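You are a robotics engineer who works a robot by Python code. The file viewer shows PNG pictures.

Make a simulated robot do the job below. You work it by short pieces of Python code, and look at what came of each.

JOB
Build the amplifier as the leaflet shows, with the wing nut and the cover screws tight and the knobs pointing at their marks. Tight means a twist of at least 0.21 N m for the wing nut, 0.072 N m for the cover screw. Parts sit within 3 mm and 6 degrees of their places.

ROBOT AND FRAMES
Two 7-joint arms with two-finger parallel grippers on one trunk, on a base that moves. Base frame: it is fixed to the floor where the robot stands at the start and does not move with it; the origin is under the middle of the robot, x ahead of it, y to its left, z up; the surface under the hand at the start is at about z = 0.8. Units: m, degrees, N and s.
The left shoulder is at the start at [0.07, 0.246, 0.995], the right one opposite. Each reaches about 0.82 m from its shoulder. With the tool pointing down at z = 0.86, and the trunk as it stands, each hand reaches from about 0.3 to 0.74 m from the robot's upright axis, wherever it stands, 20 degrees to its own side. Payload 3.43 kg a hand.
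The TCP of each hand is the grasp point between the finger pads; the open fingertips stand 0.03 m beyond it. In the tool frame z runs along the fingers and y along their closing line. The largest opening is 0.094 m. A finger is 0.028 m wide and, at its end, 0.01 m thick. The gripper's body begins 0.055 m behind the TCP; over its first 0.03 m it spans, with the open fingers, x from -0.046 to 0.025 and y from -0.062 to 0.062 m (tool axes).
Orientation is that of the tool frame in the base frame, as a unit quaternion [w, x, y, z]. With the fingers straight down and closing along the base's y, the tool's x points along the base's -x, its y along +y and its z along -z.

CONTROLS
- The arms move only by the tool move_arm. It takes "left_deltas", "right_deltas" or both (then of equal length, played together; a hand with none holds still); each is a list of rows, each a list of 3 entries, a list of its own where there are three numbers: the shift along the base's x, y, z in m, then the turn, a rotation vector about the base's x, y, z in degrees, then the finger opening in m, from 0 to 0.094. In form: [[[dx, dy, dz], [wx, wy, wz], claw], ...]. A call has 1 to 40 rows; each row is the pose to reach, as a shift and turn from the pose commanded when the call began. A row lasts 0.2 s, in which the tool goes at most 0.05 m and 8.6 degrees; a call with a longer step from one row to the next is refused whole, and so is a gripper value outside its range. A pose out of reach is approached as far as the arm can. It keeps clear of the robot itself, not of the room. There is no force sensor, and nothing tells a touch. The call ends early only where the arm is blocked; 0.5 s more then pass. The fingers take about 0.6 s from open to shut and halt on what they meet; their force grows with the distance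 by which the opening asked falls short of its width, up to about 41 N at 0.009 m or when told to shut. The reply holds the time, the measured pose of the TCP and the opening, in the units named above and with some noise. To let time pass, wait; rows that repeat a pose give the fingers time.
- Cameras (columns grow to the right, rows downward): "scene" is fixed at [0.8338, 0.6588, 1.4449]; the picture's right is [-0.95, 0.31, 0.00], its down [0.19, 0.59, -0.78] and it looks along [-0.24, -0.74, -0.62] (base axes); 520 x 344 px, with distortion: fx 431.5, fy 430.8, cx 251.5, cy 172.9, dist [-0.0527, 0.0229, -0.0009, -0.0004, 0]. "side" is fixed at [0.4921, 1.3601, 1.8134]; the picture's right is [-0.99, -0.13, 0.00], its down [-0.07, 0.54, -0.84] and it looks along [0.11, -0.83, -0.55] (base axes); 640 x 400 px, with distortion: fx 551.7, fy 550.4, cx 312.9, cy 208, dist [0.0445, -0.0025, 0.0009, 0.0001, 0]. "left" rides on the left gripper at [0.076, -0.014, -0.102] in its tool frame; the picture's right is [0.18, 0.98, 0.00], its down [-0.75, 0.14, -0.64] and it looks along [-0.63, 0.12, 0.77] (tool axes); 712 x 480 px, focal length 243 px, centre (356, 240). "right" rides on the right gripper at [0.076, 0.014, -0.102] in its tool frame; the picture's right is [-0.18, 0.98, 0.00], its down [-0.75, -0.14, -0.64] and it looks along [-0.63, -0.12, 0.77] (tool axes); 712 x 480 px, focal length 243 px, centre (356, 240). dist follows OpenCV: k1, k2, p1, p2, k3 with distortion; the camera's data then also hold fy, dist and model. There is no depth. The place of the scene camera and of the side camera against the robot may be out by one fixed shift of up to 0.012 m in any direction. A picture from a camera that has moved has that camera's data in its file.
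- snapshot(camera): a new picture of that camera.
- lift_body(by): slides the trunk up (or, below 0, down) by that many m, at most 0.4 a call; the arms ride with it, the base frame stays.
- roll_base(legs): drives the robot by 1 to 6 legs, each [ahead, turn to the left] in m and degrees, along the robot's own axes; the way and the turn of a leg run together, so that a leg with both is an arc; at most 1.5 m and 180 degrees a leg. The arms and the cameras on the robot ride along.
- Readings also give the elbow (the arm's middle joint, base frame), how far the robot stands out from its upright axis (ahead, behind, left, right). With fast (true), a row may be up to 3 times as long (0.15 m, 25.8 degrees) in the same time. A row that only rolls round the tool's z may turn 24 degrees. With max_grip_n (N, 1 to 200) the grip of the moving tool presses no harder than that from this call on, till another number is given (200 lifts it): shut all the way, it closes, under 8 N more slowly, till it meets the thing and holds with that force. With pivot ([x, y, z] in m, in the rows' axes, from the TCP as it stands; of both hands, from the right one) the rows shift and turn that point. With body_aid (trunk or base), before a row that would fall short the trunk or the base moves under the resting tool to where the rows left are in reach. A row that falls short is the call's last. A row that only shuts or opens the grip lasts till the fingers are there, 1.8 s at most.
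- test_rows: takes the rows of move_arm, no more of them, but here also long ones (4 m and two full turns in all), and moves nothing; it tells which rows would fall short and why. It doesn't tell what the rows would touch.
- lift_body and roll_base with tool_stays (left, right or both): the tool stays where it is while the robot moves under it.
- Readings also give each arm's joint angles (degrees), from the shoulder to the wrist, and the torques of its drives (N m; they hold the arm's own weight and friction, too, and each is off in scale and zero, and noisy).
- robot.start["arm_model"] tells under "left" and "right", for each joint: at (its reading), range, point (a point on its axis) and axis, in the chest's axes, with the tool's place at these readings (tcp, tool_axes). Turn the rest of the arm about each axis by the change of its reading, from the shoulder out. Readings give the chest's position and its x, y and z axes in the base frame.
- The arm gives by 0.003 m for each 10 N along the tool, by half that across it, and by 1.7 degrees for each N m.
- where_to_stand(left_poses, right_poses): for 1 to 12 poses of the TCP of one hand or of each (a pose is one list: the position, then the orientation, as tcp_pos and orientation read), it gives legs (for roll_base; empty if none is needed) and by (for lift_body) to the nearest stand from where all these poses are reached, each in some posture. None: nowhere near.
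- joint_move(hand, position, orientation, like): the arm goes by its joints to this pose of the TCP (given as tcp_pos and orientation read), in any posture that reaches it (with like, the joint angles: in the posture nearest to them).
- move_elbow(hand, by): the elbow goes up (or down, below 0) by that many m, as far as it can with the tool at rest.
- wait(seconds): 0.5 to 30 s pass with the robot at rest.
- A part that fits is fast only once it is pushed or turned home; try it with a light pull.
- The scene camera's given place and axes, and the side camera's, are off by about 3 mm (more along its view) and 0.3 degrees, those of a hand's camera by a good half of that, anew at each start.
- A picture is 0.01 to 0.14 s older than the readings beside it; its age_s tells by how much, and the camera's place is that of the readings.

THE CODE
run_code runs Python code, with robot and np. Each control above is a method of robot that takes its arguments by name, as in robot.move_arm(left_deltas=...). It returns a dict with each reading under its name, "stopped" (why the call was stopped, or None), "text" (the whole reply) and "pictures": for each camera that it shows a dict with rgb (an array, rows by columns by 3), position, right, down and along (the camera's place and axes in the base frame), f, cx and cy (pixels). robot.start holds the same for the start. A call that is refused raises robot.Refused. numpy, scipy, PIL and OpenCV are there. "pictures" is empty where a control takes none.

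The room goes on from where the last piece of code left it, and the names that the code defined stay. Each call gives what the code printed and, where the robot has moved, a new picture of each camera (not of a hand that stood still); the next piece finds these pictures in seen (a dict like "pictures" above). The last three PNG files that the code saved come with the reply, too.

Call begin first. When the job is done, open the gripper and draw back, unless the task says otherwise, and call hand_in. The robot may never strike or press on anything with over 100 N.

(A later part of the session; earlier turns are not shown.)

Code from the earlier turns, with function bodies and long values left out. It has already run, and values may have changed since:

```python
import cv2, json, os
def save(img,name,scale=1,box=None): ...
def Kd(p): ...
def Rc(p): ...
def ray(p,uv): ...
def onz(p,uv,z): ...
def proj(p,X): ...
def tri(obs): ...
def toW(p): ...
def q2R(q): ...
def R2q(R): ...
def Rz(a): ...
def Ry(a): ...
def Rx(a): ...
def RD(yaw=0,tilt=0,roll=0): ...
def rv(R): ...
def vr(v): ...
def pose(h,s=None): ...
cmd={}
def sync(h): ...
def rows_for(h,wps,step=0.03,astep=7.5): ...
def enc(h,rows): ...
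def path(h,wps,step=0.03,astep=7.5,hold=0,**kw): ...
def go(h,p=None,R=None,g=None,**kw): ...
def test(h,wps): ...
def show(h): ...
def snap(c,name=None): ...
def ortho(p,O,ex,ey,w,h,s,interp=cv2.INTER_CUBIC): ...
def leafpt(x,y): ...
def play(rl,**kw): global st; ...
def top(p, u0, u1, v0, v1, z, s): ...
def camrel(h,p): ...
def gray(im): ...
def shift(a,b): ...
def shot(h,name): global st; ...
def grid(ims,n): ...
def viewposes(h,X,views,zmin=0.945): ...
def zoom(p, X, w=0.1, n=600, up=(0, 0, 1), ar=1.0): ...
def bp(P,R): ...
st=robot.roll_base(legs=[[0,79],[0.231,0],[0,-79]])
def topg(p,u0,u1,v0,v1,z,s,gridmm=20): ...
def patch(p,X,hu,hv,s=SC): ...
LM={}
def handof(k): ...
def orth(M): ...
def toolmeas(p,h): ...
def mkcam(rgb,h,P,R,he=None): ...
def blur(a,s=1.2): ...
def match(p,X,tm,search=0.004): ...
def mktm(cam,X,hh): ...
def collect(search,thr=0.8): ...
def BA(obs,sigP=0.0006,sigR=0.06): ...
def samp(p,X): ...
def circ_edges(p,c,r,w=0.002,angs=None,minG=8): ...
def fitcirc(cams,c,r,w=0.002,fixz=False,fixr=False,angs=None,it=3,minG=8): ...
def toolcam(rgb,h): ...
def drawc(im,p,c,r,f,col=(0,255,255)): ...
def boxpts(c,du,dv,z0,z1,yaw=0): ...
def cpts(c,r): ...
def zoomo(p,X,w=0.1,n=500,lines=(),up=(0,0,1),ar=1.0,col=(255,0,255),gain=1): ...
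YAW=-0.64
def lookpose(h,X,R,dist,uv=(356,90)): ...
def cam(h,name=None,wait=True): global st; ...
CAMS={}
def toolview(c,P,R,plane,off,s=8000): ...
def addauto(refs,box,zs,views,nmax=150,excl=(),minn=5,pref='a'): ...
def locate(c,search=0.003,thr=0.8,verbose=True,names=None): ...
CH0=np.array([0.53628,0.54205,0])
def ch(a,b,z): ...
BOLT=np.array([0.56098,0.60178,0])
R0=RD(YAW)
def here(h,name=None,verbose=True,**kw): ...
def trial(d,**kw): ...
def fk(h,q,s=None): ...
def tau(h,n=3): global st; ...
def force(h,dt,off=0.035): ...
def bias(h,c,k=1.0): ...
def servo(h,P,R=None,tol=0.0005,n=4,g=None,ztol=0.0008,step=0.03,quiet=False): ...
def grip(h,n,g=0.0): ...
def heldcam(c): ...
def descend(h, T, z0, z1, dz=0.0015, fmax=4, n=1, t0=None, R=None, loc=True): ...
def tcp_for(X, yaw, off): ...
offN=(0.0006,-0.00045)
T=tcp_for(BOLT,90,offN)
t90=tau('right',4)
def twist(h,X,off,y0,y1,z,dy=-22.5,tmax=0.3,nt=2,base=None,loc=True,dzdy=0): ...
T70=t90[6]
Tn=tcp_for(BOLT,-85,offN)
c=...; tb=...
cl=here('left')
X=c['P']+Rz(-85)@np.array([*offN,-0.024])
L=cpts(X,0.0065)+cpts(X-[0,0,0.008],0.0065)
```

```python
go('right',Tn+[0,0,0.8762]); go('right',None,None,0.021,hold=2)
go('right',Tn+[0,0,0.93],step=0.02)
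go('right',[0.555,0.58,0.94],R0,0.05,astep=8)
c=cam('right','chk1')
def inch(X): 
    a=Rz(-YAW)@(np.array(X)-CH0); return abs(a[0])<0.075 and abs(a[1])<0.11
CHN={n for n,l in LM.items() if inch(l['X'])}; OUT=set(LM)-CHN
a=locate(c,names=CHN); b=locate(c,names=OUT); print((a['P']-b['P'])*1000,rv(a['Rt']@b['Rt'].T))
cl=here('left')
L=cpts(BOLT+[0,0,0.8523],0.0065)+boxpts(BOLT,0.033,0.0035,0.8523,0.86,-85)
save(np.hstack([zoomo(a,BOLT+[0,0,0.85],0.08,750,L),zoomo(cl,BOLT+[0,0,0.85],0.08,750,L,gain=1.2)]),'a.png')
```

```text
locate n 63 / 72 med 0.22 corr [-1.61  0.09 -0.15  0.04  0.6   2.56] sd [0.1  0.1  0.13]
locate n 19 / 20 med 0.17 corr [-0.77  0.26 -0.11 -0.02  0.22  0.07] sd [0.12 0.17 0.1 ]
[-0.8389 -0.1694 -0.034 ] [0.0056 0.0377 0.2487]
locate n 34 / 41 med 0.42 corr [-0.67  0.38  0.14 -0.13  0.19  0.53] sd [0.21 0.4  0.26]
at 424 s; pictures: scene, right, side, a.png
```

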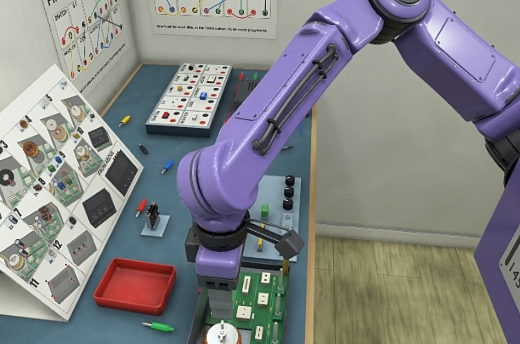

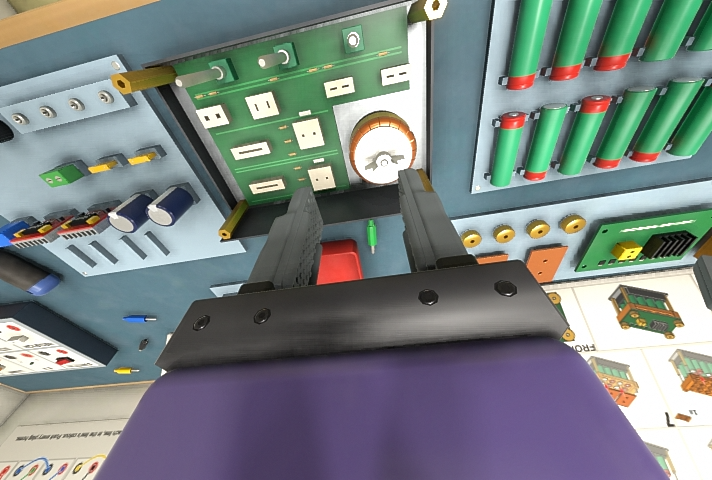

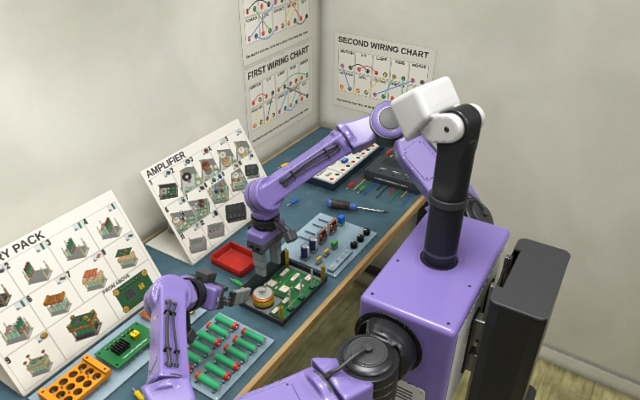

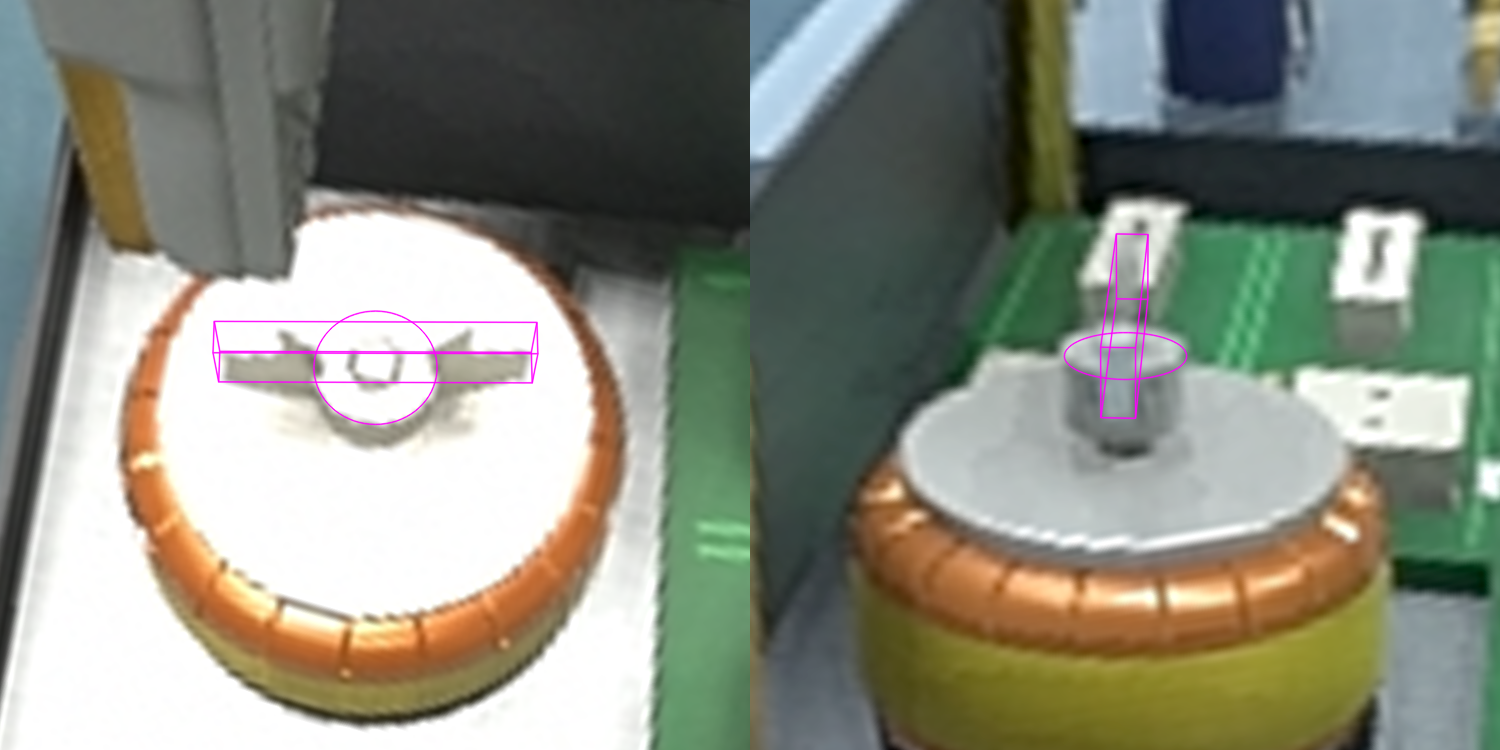

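```python
CHP=dict(c=CH0.copy(),yaw=YAW)   # current chassis pose
for n in CHN: LM[n]['L']=Rz(-YAW)@(LM[n]['X']-CH0)
def setch(c,yaw):
    global BOLT,YAW,CH0,R0
    CH0=np.array(c,float);YAW=float(yaw);R0=RD(YAW)
    for n in CHN: LM[n]['X']=CH0+Rz(YAW)@LM[n]['L']
    BOLT=ch(24.03,60.0,0)
def rech(c,upd=True):
    a=locate(c,names=CHN,verbose=False); b=locate(c,names=OUT,verbose=False)
    if a['n']<6: print('rech few',a['n']); return a
    # planar motion that takes the chassis-based pose to the bench-based pose
    Q=b['Rt']@a['Rt'].T; dy=rv(Q)[2]; ref=CH0+[0,0,0.82]
    new=b['position']+Q@(ref-a['position']); new[2]=0
    print('chassis moved',np.round((new-CH0)*1000,2),'yaw',round(dy,2),'n',a['n'],b['n'])
    if upd: setch(new,YAW+dy)
    return locate(c,verbose=False)
def locate(c,search=0.003,thr=0.8,verbose=True,names=None,_old=locate):
    return _old(c,search,thr,verbose,names)
c=rech(CAMS['chk1']); c=rech(CAMS['chk1']); print(CH0,YAW,BOLT)
bias('right',c,0.6)
offN=(0.0,-0.00045)
def regrip(h,X,off,yaw,z,n=32,g=0.021,zup=0.022):
    T=tcp_for(X,yaw,off)
    go(h,T+[0,0,z+zup],RD(yaw),g,astep=8.5)
    c=servo(h,T+[0,0,z+zup],RD(yaw),n=2,quiet=True)
    c=servo(h,T+[0,0,z],RD(yaw),n=3,step=0.012,tol=0.0006,ztol=0.0006)
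    tb=tau(h,3)
    grip(h,n); return tb
go('right',tcp_for(BOLT,95,offN)+[0,0,0.92],RD(95),0.021,astep=8.5)
tb=regrip('right',BOLT,offN,95,0.8763)
y,out=twist('right',BOLT,offN,95,-85,0.8755,dy=-30,nt=1)
```

```text
chassis moved [0.75 0.24 0.  ] yaw -0.25 n 63 19
chassis moved [0.02 0.   0.  ] yaw -0.09 n 65 19
[0.5371 0.5423 0.    ] -0.9774626974073148 [0.5621 0.6019 0.    ]
  servo 0 n 23 e [ 0.72 -0.04  1.48] er [ 0.03 -0.11  0.18]
  servo 1 n 25 e [ 0.77 -0.06  1.6 ] er [ 0.04 -0.12  0.18]
  servo 2 n 22 e [0.31 0.12 0.42] er [-0.05  0.32 -0.2 ]
gap 0.012
yaw 65.0 true 64.5 n 37 [  0.21   0.24 876.26] t7 0.000 J7 23.6 gap 0.012 F 
yaw 35.0 true 34.6 n 63 [  0.28   0.05 876.19] t7 -0.015 J7 49.5 gap 0.012 F 
yaw 5.0 true 4.9 n 68 [  0.12  -0.09 876.24] t7 -0.015 J7 75.5 gap 0.012 F 
yaw -25.0 true -25.3 n 50 [  0.09  -0.3  876.2 ] t7 0.010 J7 99.9 gap 0.012 F 
yaw -55.0 true -55.3 n 30 [  0.22  -0.12 876.23] t7 0.010 J7 123.4 gap 0.012 F 
yaw -85.0 true -85.1 n 9 [  0.1    0.04 876.52] t7 -0.065 J7 147.1 gap 0.012 F
at 448 s; pictures: scene, right, side
```

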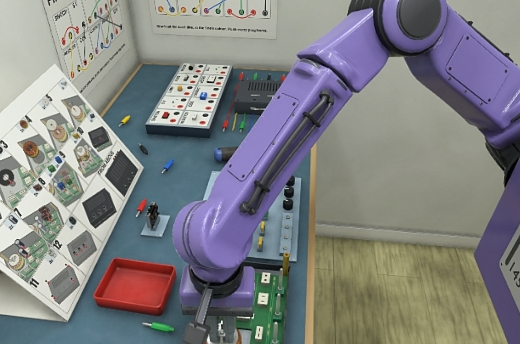

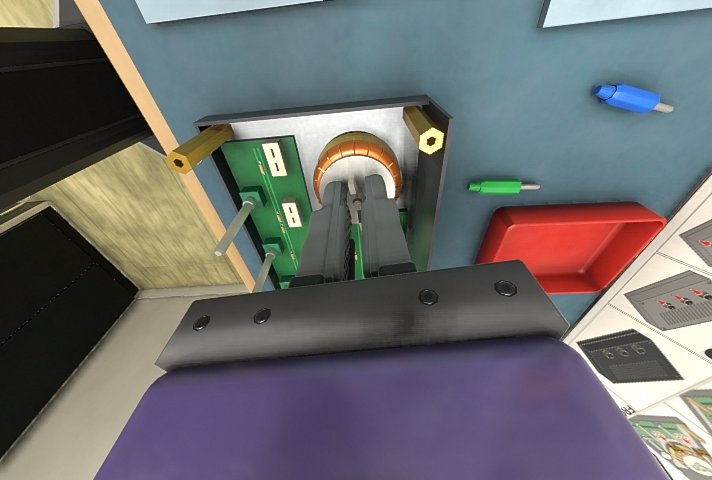

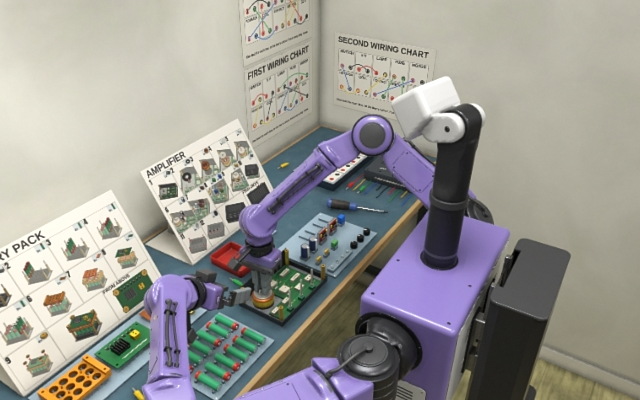

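```python
def nutlook(name,yawn):
    Tn=cmd['right'][0].copy(); go('right',None,None,0.021,hold=2)
    go('right',Tn+[0,0,0.04],step=0.02)
    go('right',[0.555,0.58,0.94],R0,0.06,astep=8)
    c=rech(cam('right',name)); CAMS[name]=c; cl=here('left',name+'l')
    print(fitcirc([c,cl],BOLT+[0,0,0.8523],0.0065,w=0.0015))
    L=cpts(BOLT+[0,0,0.8523],0.0065)+boxpts(BOLT,0.033,0.0035,0.8523,0.86,yawn)
    save(np.hstack([zoomo(c,BOLT+[0,0,0.85],0.06,750,L),zoomo(cl,BOLT+[0,0,0.85],0.06,750,L,gain=1.2)]),'a.png')
nutlook('chk2',-85)
```

```text
chassis moved [-0.01 -0.08  0.  ] yaw -0.03 n 63 21
locate n 32 / 35 med 0.3 corr [-0.73  0.15 -0.13 -0.16  0.14 -0.16] sd [0.2  0.38 0.25]
(array([561.99, 601.55, 852.44,   6.55]), 73, 98)
at 454 s; pictures: scene, right, side, a.png
```

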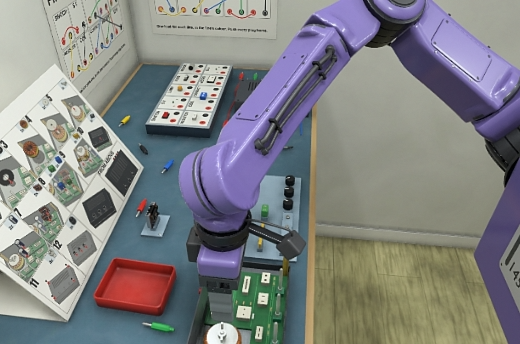

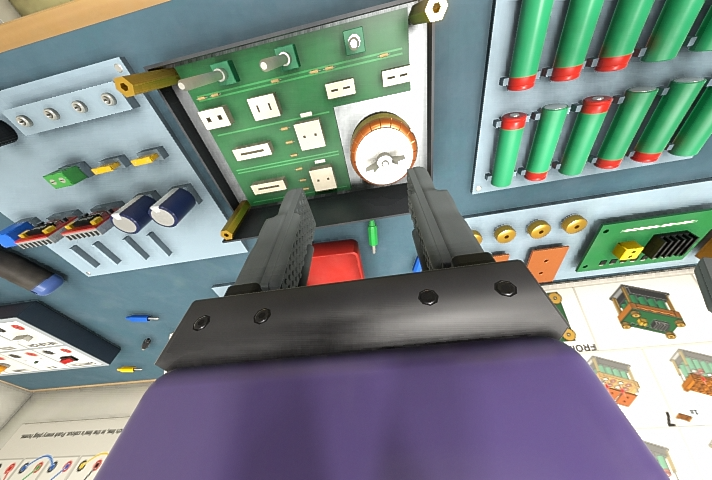

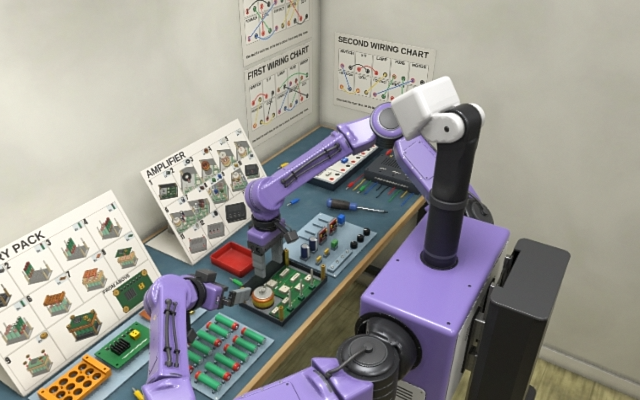

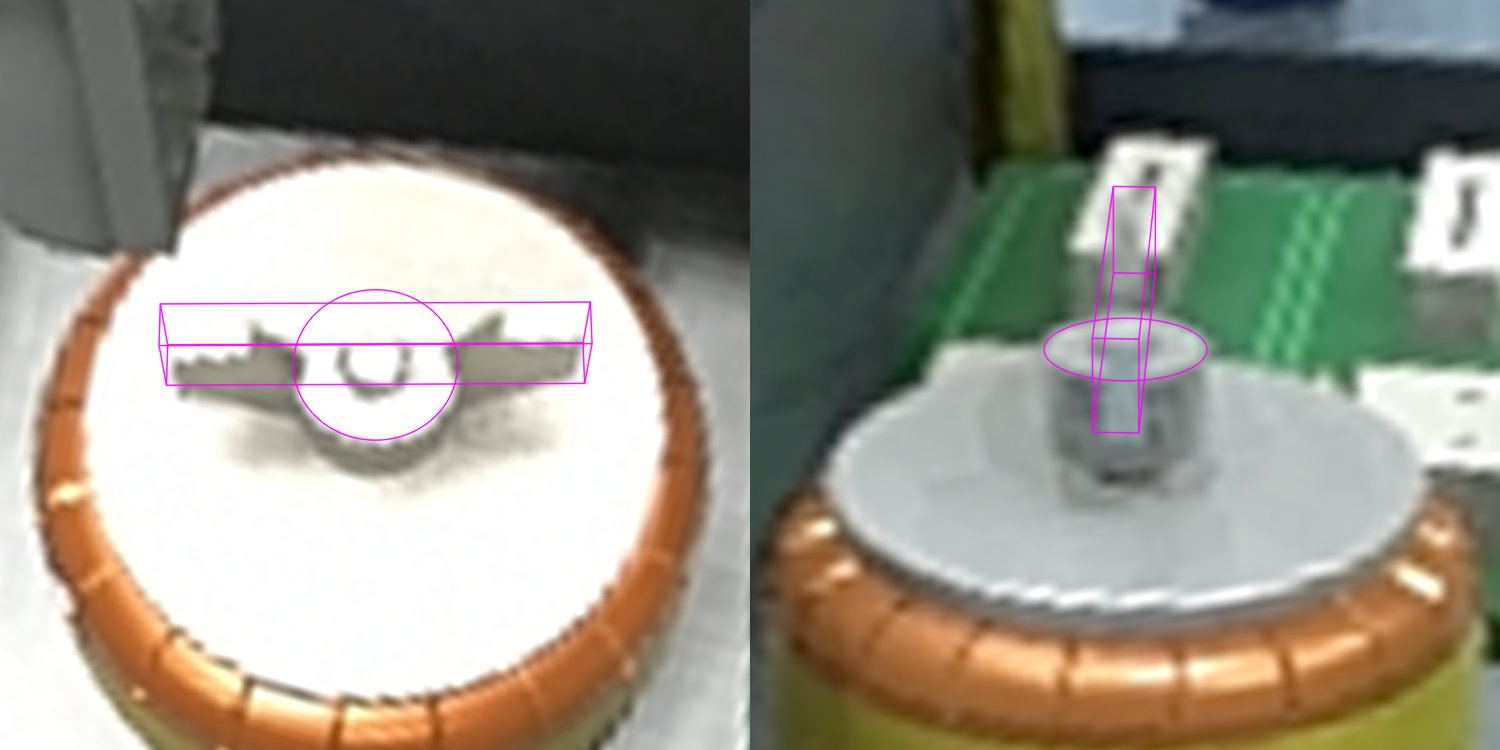

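```python
go('right',tcp_for(BOLT,93,offN)+[0,0,0.92],RD(93),0.021,astep=8.5)
tb=regrip('right',BOLT,offN,93,0.8763,n=25)
Tn=tcp_for(BOLT,93,offN)
def feel(h,tb,T,n=2):
    tt=tau(h,n); c=here(h,verbose=False); F=force(h,(tt*n+np.array(st[h+'_joint torques']))/(n+1)-tb)
    print('cmd',np.round((cmd[h][0]-T)*1000,1),'n',c['n'],'at',np.round((c['P']-T)*1000,2),'F',np.round(F,2),'gap',c['gap']); return c,F
c,F=feel('right',tb,Tn)
for z in (0.8775,0.8787):
    go('right',Tn+[0,0,z]); c,F=feel('right',tb,Tn)
    if F[2]<-3: break
```

```text
servo 0 n 22 e [ 0.05  1.08 -0.71] er [0.3  0.02 0.13]
  servo 1 n 22 e [-0.25 -0.28  0.47] er [0.24 0.03 0.1 ]
gap 0.0118
cmd [ -0.1  -0.1 876.5] n 25 at [  0.19  -0.24 876.68] F [-0.13  0.04  0.32  0.  ] gap 0.0118
cmd [  0.    0.  877.5] n 25 at [  0.19  -0.24 876.68] F [-0.15 -0.01  0.32  0.04] gap 0.0118
cmd [  0.    0.  878.7] n 24 at [  0.2   -0.2  876.69] F [-0.86 -0.   -2.42 -0.01] gap 0.0118
at 469 s; pictures: scene, right, side
```

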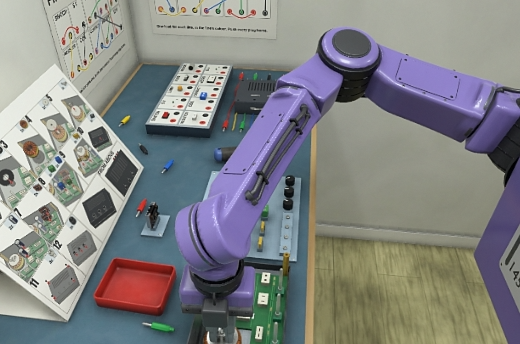

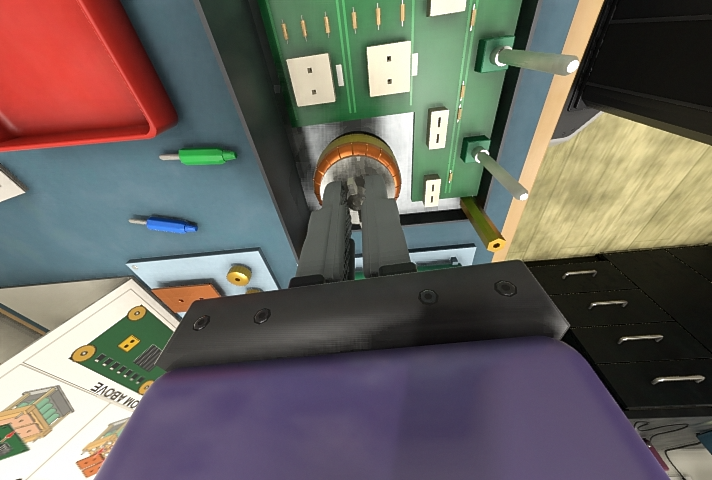

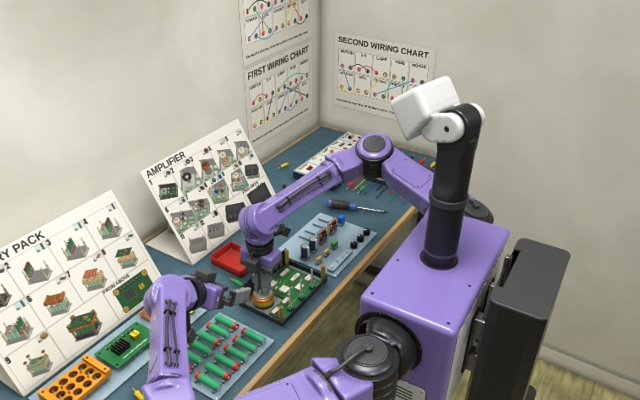

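```python
go('right',Tn+[0,0,0.8797]); c,F=feel('right',tb,Tn)
go('right',Tn+[0,0,0.8735]); c,F=feel('right',tb,Tn)
y,out=twist('right',BOLT,offN,93,-87,0.8735,dy=-45,nt=1)
```

```text
cmd [  0.    0.  879.7] n 23 at [  0.17  -0.21 876.7 ] F [ 1.39  0.35 -4.5   0.02] gap 0.0118
cmd [  0.    0.  873.5] n 23 at [  0.13  -0.25 876.75] F [-0.99 -1.9   4.6   0.02] gap 0.0118
yaw 48.0 true 48.0 n 55 [  0.42   0.34 876.13] t7 -0.025 J7 39.3 gap 0.0114 F 
yaw 3.0 true 2.9 n 67 [  0.51  -0.04 876.03] t7 0.000 J7 78.9 gap 0.0114 F 
yaw -42.0 true -42.1 n 38 [  0.35  -0.23 876.01] t7 0.015 J7 116.3 gap 0.0114 F 
yaw -87.0 true -87.0 n 8 [  0.06  -0.46 875.79] t7 0.030 J7 151.7 gap 0.0114 F
at 483 s; pictures: scene, right, side
```

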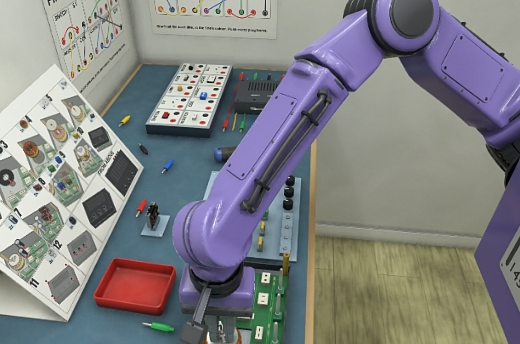

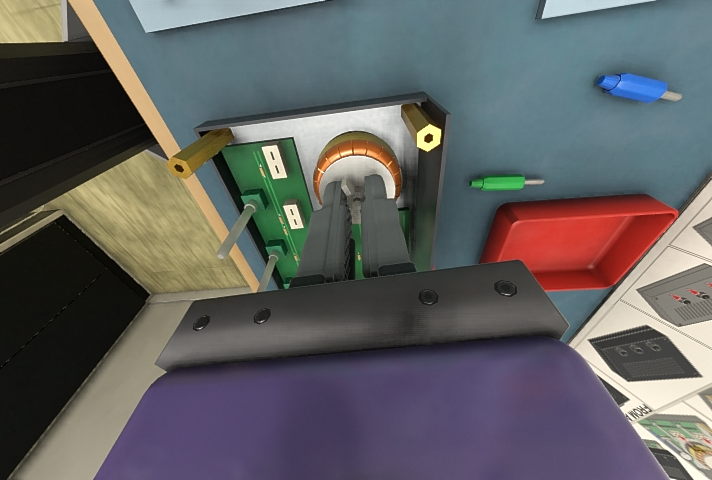

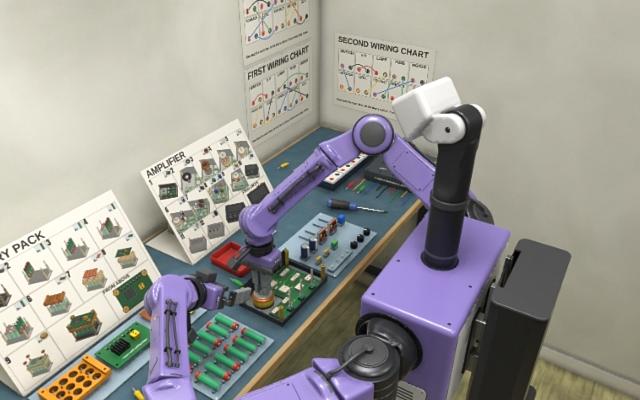

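```python
c=out[-1][2]; hc=heldcam(c)
save(np.hstack([zoomo(heldcam(o[2]),[0,0,-0.024],0.05,375,gain=1.3) for o in out]),'b.png')
go('right',tcp_for(BOLT,-87,offN)+[0,0,0.8758])
nutlook('chk3',-87)
```

```text
chassis moved [-0.06 -0.03  0.  ] yaw 0.01 n 64 20
locate n 35 / 43 med 0.34 corr [ 0.05  0.05  0.14 -0.47 -0.05  0.14] sd [0.2  0.37 0.24]
(array([561.85, 601.78, 851.87,   6.68]), 69, 94)
at 489 s; pictures: scene, right, side, b.png, a.png
```

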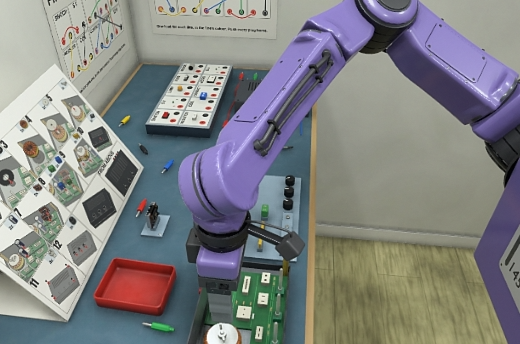

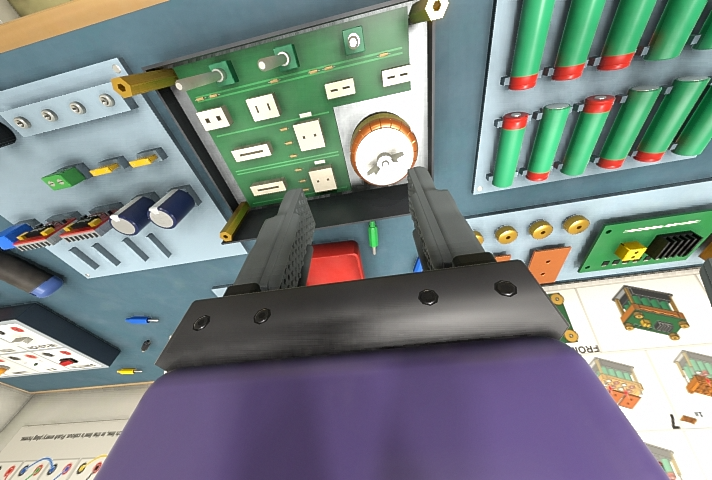

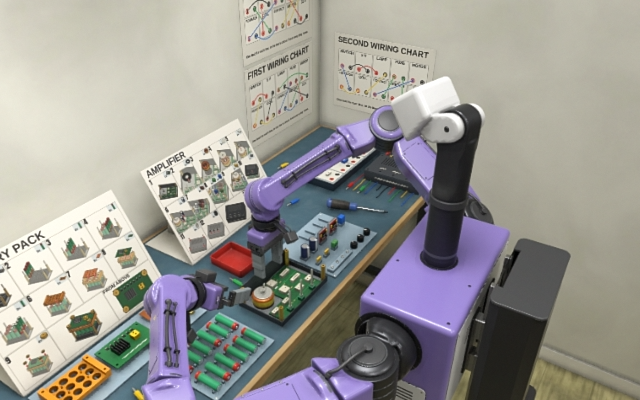

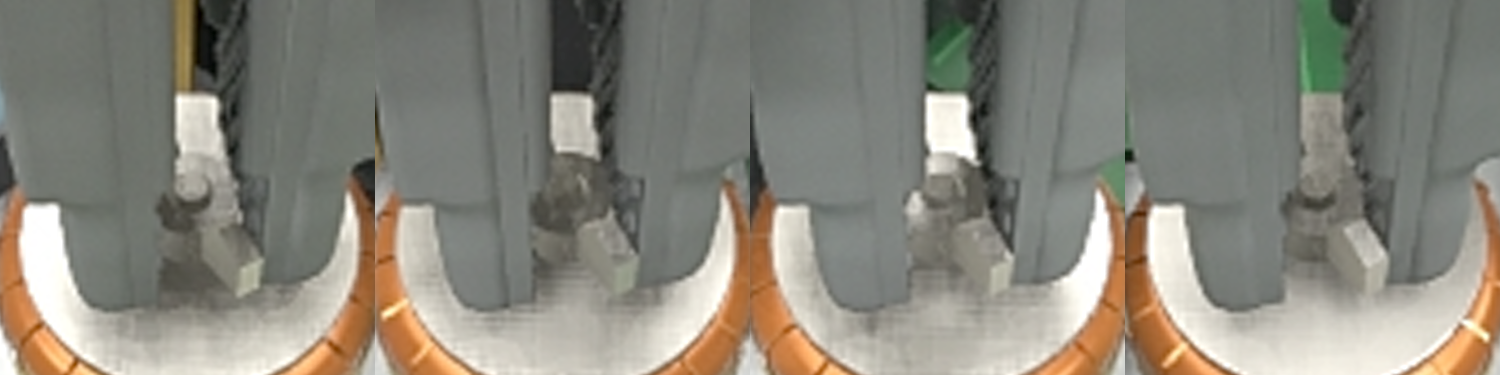

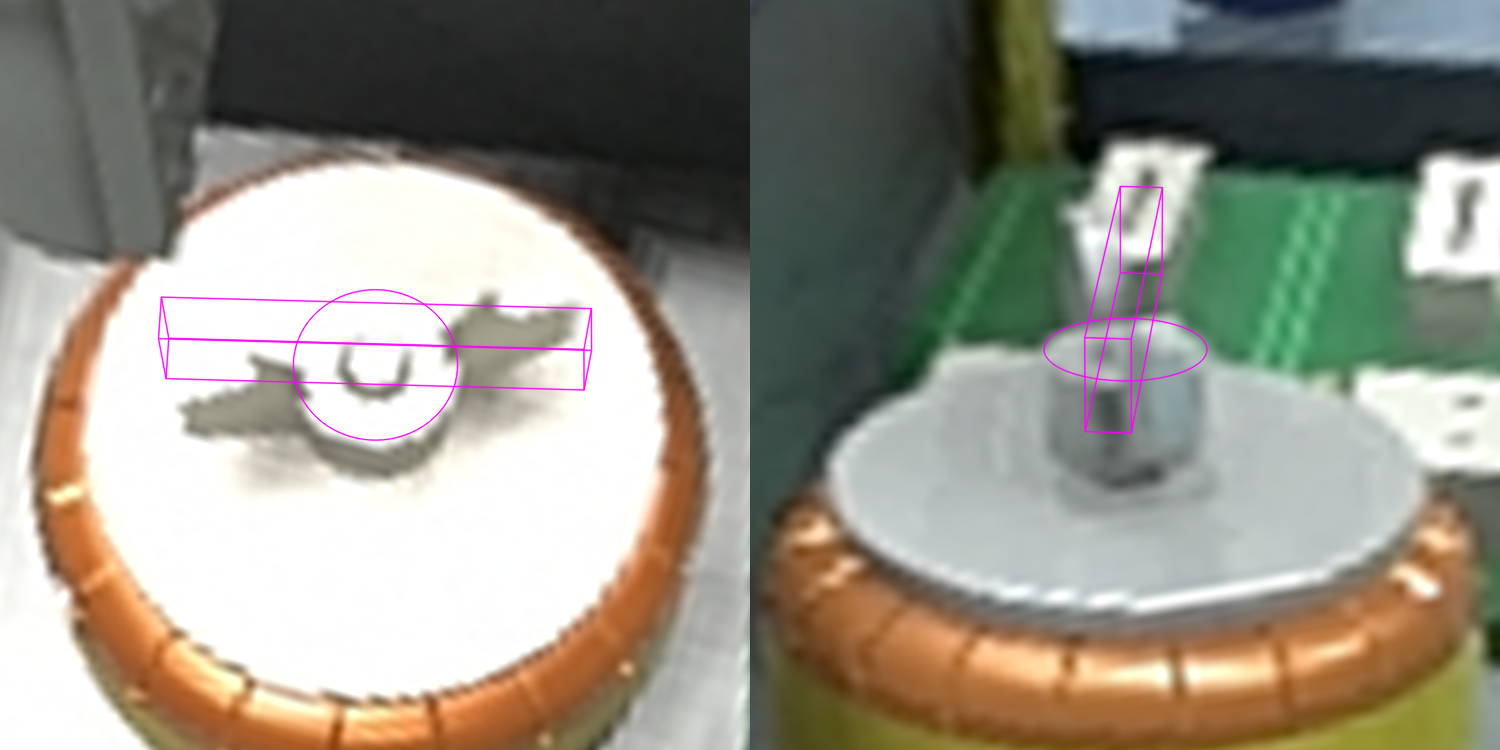

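```python
def stroke(z,push=0.0028,n=35,dy=-30,y0=93,y1=-87,tmax=0.25):
    global T70
    go('right',tcp_for(BOLT,y0,offN)+[0,0,z+0.03],RD(y0),0.021,astep=8.5)
    tb=regrip('right',BOLT,offN,y0,z,n=n); T70=tb[6]; print('T70',T70)
    c,F=feel('right',tb,tcp_for(BOLT,y0,offN),1)
    y,out=twist('right',BOLT,offN,y0,y1,z-push,dy=dy,nt=1,tmax=tmax)
    return y,out
def letgo(y,out):
    go('right',tcp_for(BOLT,y,offN)+[0,0,out[-1][2]['P'][2]]); go('right',None,None,0.021,hold=2); go('right',cmd['right'][0]+[0,0,0.03],step=0.015)
y,out=stroke(0.8760)
save(np.hstack([zoomo(heldcam(o[2]),[0,0,-0.024],0.05,250,gain=1.3) for o in out]),'b.png')
```

```text
servo 0 n 23 e [ 0.54 -0.42  0.36] er [-0.15  0.11 -0.16]
  servo 1 n 24 e [-0.19 -0.7   0.18] er [0.34 0.1  0.31]
  servo 2 n 24 e [ 0.24  0.83 -0.89] er [-0.08  0.05 -0.17]
gap 0.011
T70 -0.03666666666666667
cmd [  0.1   0.4 875.6] n 21 at [  0.19   0.99 874.94] F [-0.3  -0.26  0.1   0.02] gap 0.0108
yaw 63.0 true 63.0 n 39 [  0.5    0.91 874.74] t7 -0.020 J7 28.4 gap 0.0115 F 
yaw 33.0 true 32.8 n 62 [  0.74   0.63 874.64] t7 -0.030 J7 55.2 gap 0.0115 F 
yaw 3.0 true 2.9 n 68 [  0.95   0.09 874.65] t7 -0.085 J7 81.8 gap 0.0115 F 
yaw -27.0 true -26.9 n 47 [  0.62  -0.47 874.6 ] t7 -0.005 J7 107.0 gap 0.0115 F 
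yaw -57.0 true -57.2 n 24 [  0.58  -0.45 874.72] t7 -0.015 J7 132.0 gap 0.0115 F 
yaw -87.0 true -86.8 n 8 [ -0.05  -0.72 874.37] t7 -0.095 J7 155.3 gap 0.0115 F
at 514 s; pictures: scene, right, side, b.png
```

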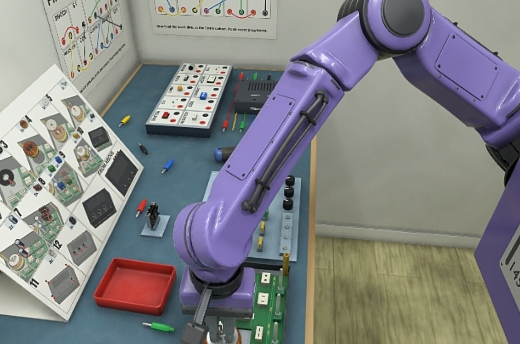

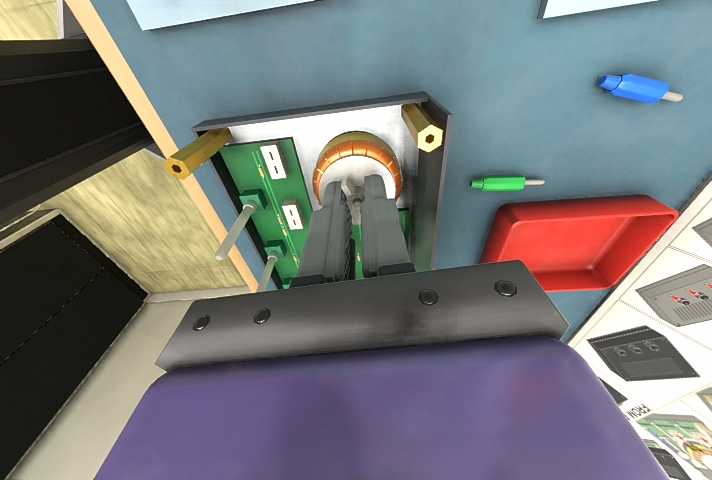

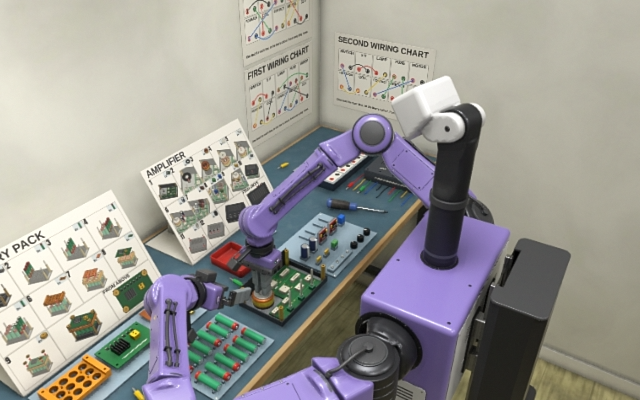

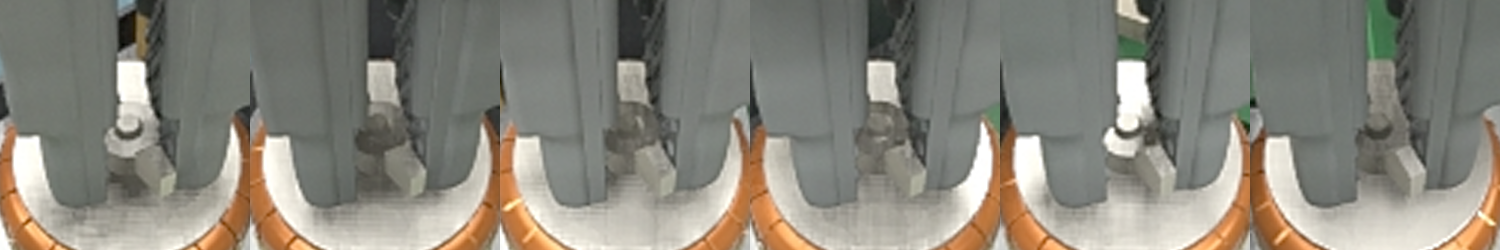

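```python
letgo(y,out)
nutlook('chk4',-68)
save(np.hstack([zoomo(CAMS[k+'l'],BOLT+[0,0,0.848],0.035,500,cpts(BOLT+[0,0,0.8523],0.0065)+cpts(BOLT+[0,0,0.8413],0.0065),gain=1.0) for k in('chk2','chk3','chk4')]),'b.png')
```

```text
chassis moved [ 0.02 -0.01  0.  ] yaw 0.01 n 64 21
locate n 33 / 40 med 0.36 corr [ 0.57  0.16  0.29 -0.44 -0.13  0.44] sd [0.2  0.37 0.24]
(array([561.76, 601.63, 851.78,   6.66]), 66, 92)
at 522 s; pictures: scene, right, side, a.png, b.png
```

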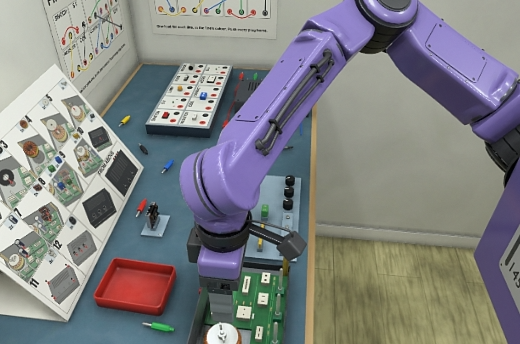

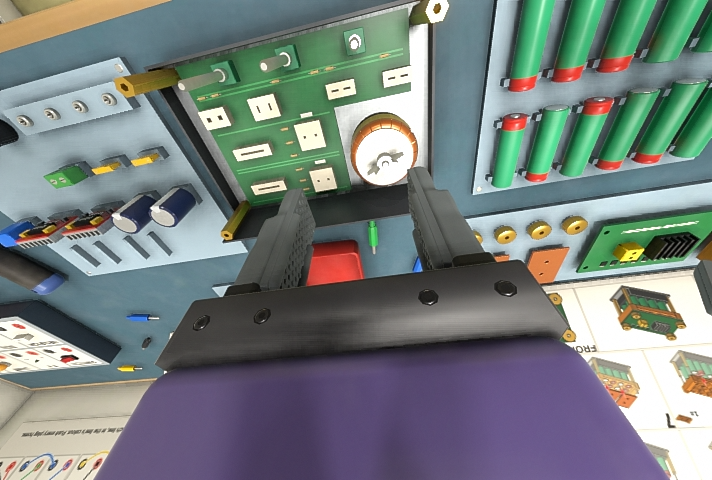

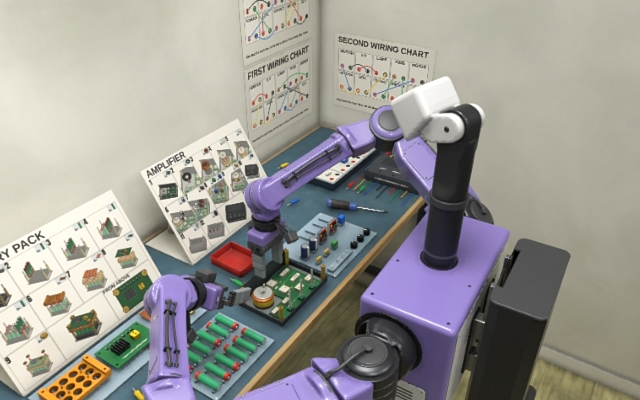

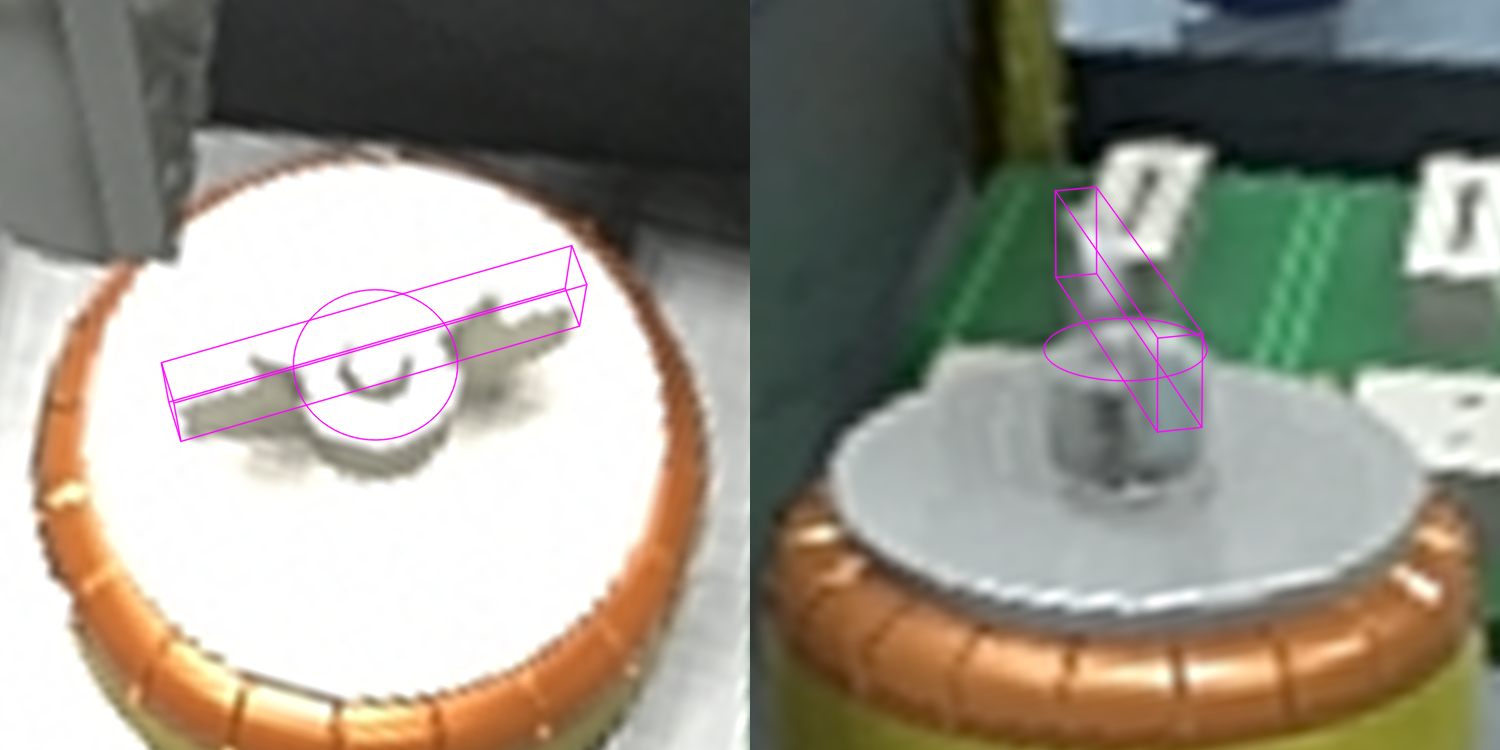

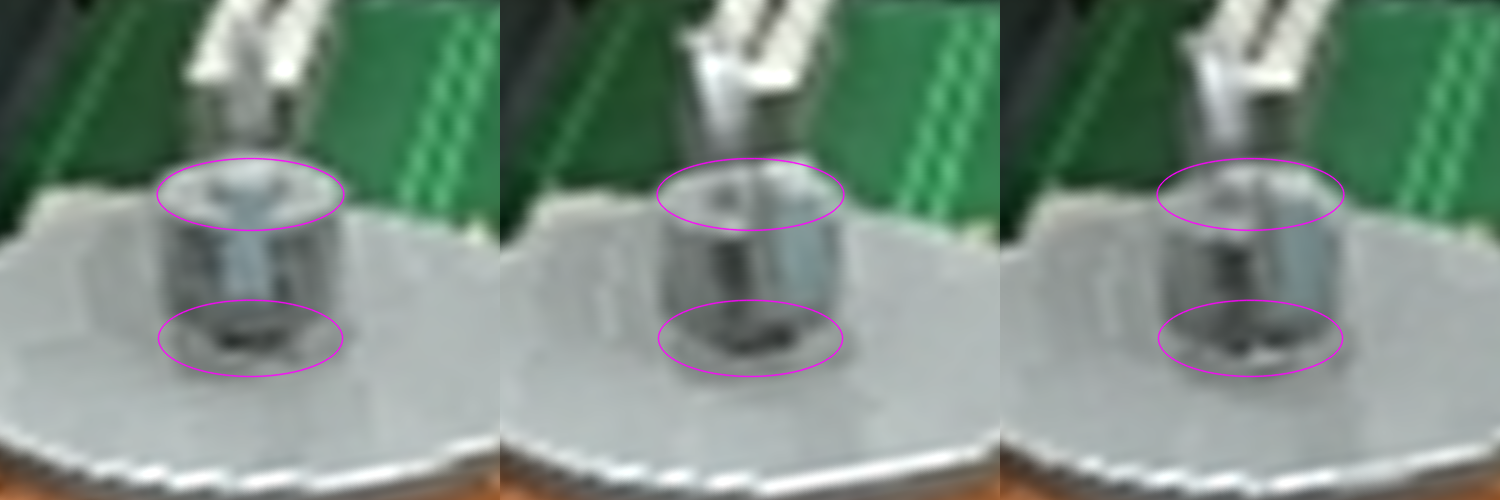

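```python
ims=[]
for k in('chk2','chk3','chk4'):
    a=CAMS[k+'l']['rgb']; u,v=proj(CAMS['chk2l'],BOLT+[0,0,0.85])[0].astype(int)
    im=cv2.resize(a[v-26:v+24,u-20:u+20][::-1,::-1],None,fx=12,fy=12,interpolation=cv2.INTER_CUBIC)
    for yy in range(0,600,48): cv2.line(im,(0,yy),(60,yy),(255,0,255),1); cv2.line(im,(420,yy),(480,yy),(255,0,255),1)
    ims.append(im)
save(np.hstack(ims),'a.png')
save(np.hstack([zoomo(CAMS[k],BOLT+[0,0,0.851],0.03,375,gain=0.6) for k in('chk1','chk2','chk3','chk4')]),'b.png')
```

```text
at 522 s; pictures: a.png, b.png
```

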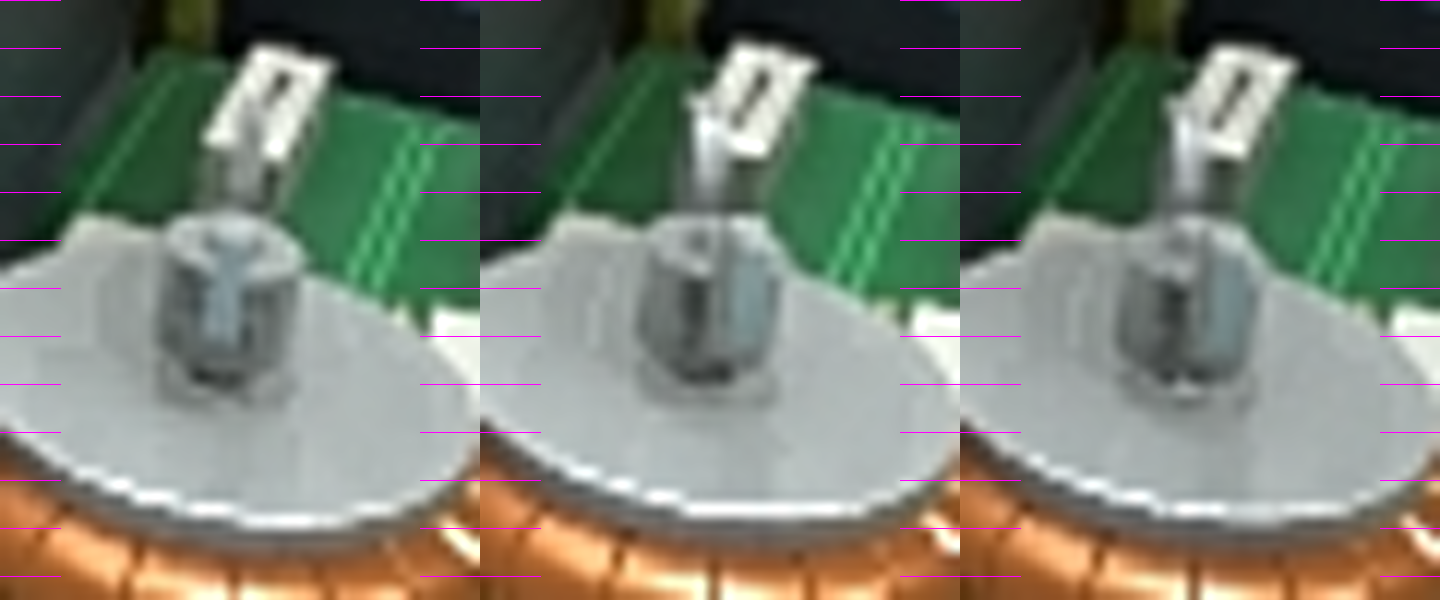

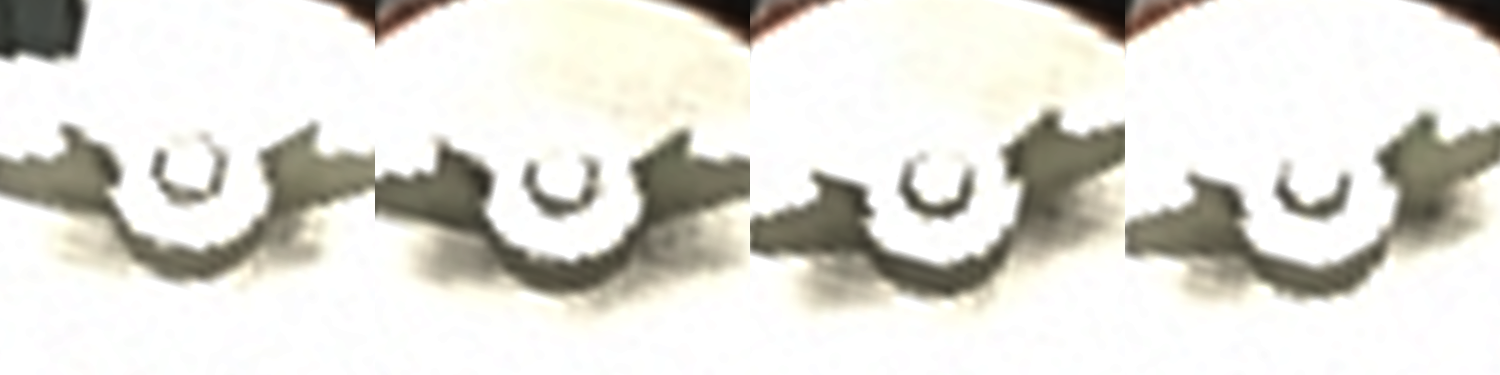

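```python
RAW=[CAMS[k+'l']['rgb'] for k in('chk2','chk3','chk4')]
def rawnut():
    ims=[]
    for a in RAW[-6:]:
        u,v=proj(CAMS['chk2l'],BOLT+[0,0,0.85])[0].astype(int)
        im=cv2.resize(a[v-20:v+20,u-11:u+11][::-1,::-1],None,fx=12,fy=12,interpolation=cv2.INTER_CUBIC)
        for yy in range(0,480,24): cv2.line(im,(0,yy),(30,yy),(255,0,255),1)
        ims.append(im)
    save(np.hstack(ims),'a.png')
for i in range(3):
    y,out=stroke(0.875,push=0.002,dy=-30,tmax=0.15)
    if y>-86 or abs(out[-1][1]-T70)>0.15: break
    letgo(y,out); RAW.append(cam('left')['rgb'])
rawnut()
```

```text
servo 0 n 24 e [-0.46  0.44 -0.38] er [-0.04 -0.01  0.06]
  servo 1 n 24 e [-0.41  0.39 -0.33] er [-0.04 -0.01  0.06]
gap 0.0111
T70 -0.043333333333333335
cmd [ -0.2   0.2 874.8] n 24 at [  0.18  -0.33 874.64] F [-0.35  0.3  -3.1  -0.01] gap 0.0111
yaw 63.0 true 62.9 n 38 [  0.01  -0.22 874.38] t7 -0.080 J7 28.5 gap 0.0111 F 
yaw 33.0 true 32.7 n 63 [ -0.08  -0.13 874.3 ] t7 -0.015 J7 56.0 gap 0.0111 F 
yaw 3.0 true 2.8 n 66 [ -0.22  -0.03 874.39] t7 0.005 J7 82.1 gap 0.0111 F 
yaw -27.0 true -27.2 n 43 [ -0.29   0.1  874.28] t7 -0.050 J7 108.2 gap 0.0111 F 
yaw -57.0 true -57.3 n 25 [ -0.19   0.33 874.31] t7 -0.045 J7 133.4 gap 0.0111 F 
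yaw -87.0 true -87.4 n 9 [ -0.24   0.36 874.18] t7 0.020 J7 156.0 gap 0.0111 F 
STOPPED None ["right hand out of reach, approached as far as the arm can: row 6 (row 6: the arm would meet the robot's body; short by 0.0 m and 4.0 degrees)"]
STOPPED None ["right hand out of reach, approached as far as the arm can: row 1 (row 1: the arm would meet the robot's body; short by 0.001 m and 8.0 degrees)"]
STOPPED None ["right hand out of reach, approached as far as the arm can: row 1 (row 1: the arm would meet the robot's body; short by 0.0 m and 7.0 degrees)"]
STOPPED None ["right hand out of reach, approached as far as the arm can: row 1 (row 1: the arm would meet the robot's body; short by 0.002 m and 7.0 degrees)"]
gap 0.0
T70 -0.04
cmd [  0.3   0.6 904.9] n 29 at [  0.98   0.44 904.06] F [ 0.03 -0.02 -0.18  0.02] gap 0.0
Traceback (most recent call last):
  File "code51", line 6, in twist
    if not go(h,tcp_for(X,y,off)+[0,0,z+dzdy*(y0-y)],RD(y),astep=12): break
           ~~^^^^^^^^^^^^^^^^^^^^^^^^^^^^^^^^^^^^^^^^^^^^^^^^^^^^^^^
  File "code5", line 57, in go
    def go(h,p=None,R=None,g=None,**kw): return path(h,[(p,R,g)],**kw)
                                                ~~~~^^^^^^^^^^^^^^^^^^
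  File "code5", line 56, in path
    return play({h:rows},**kw)
  File "code12", line 10, in play
    st=robot.move_arm(**{h+'_deltas':enc(h,v[i:j]) for h,v in rl.items()},**kw)
Refused: row 1 steps farther than a row can; nothing moved
at 556 s; pictures: scene, right, side
```

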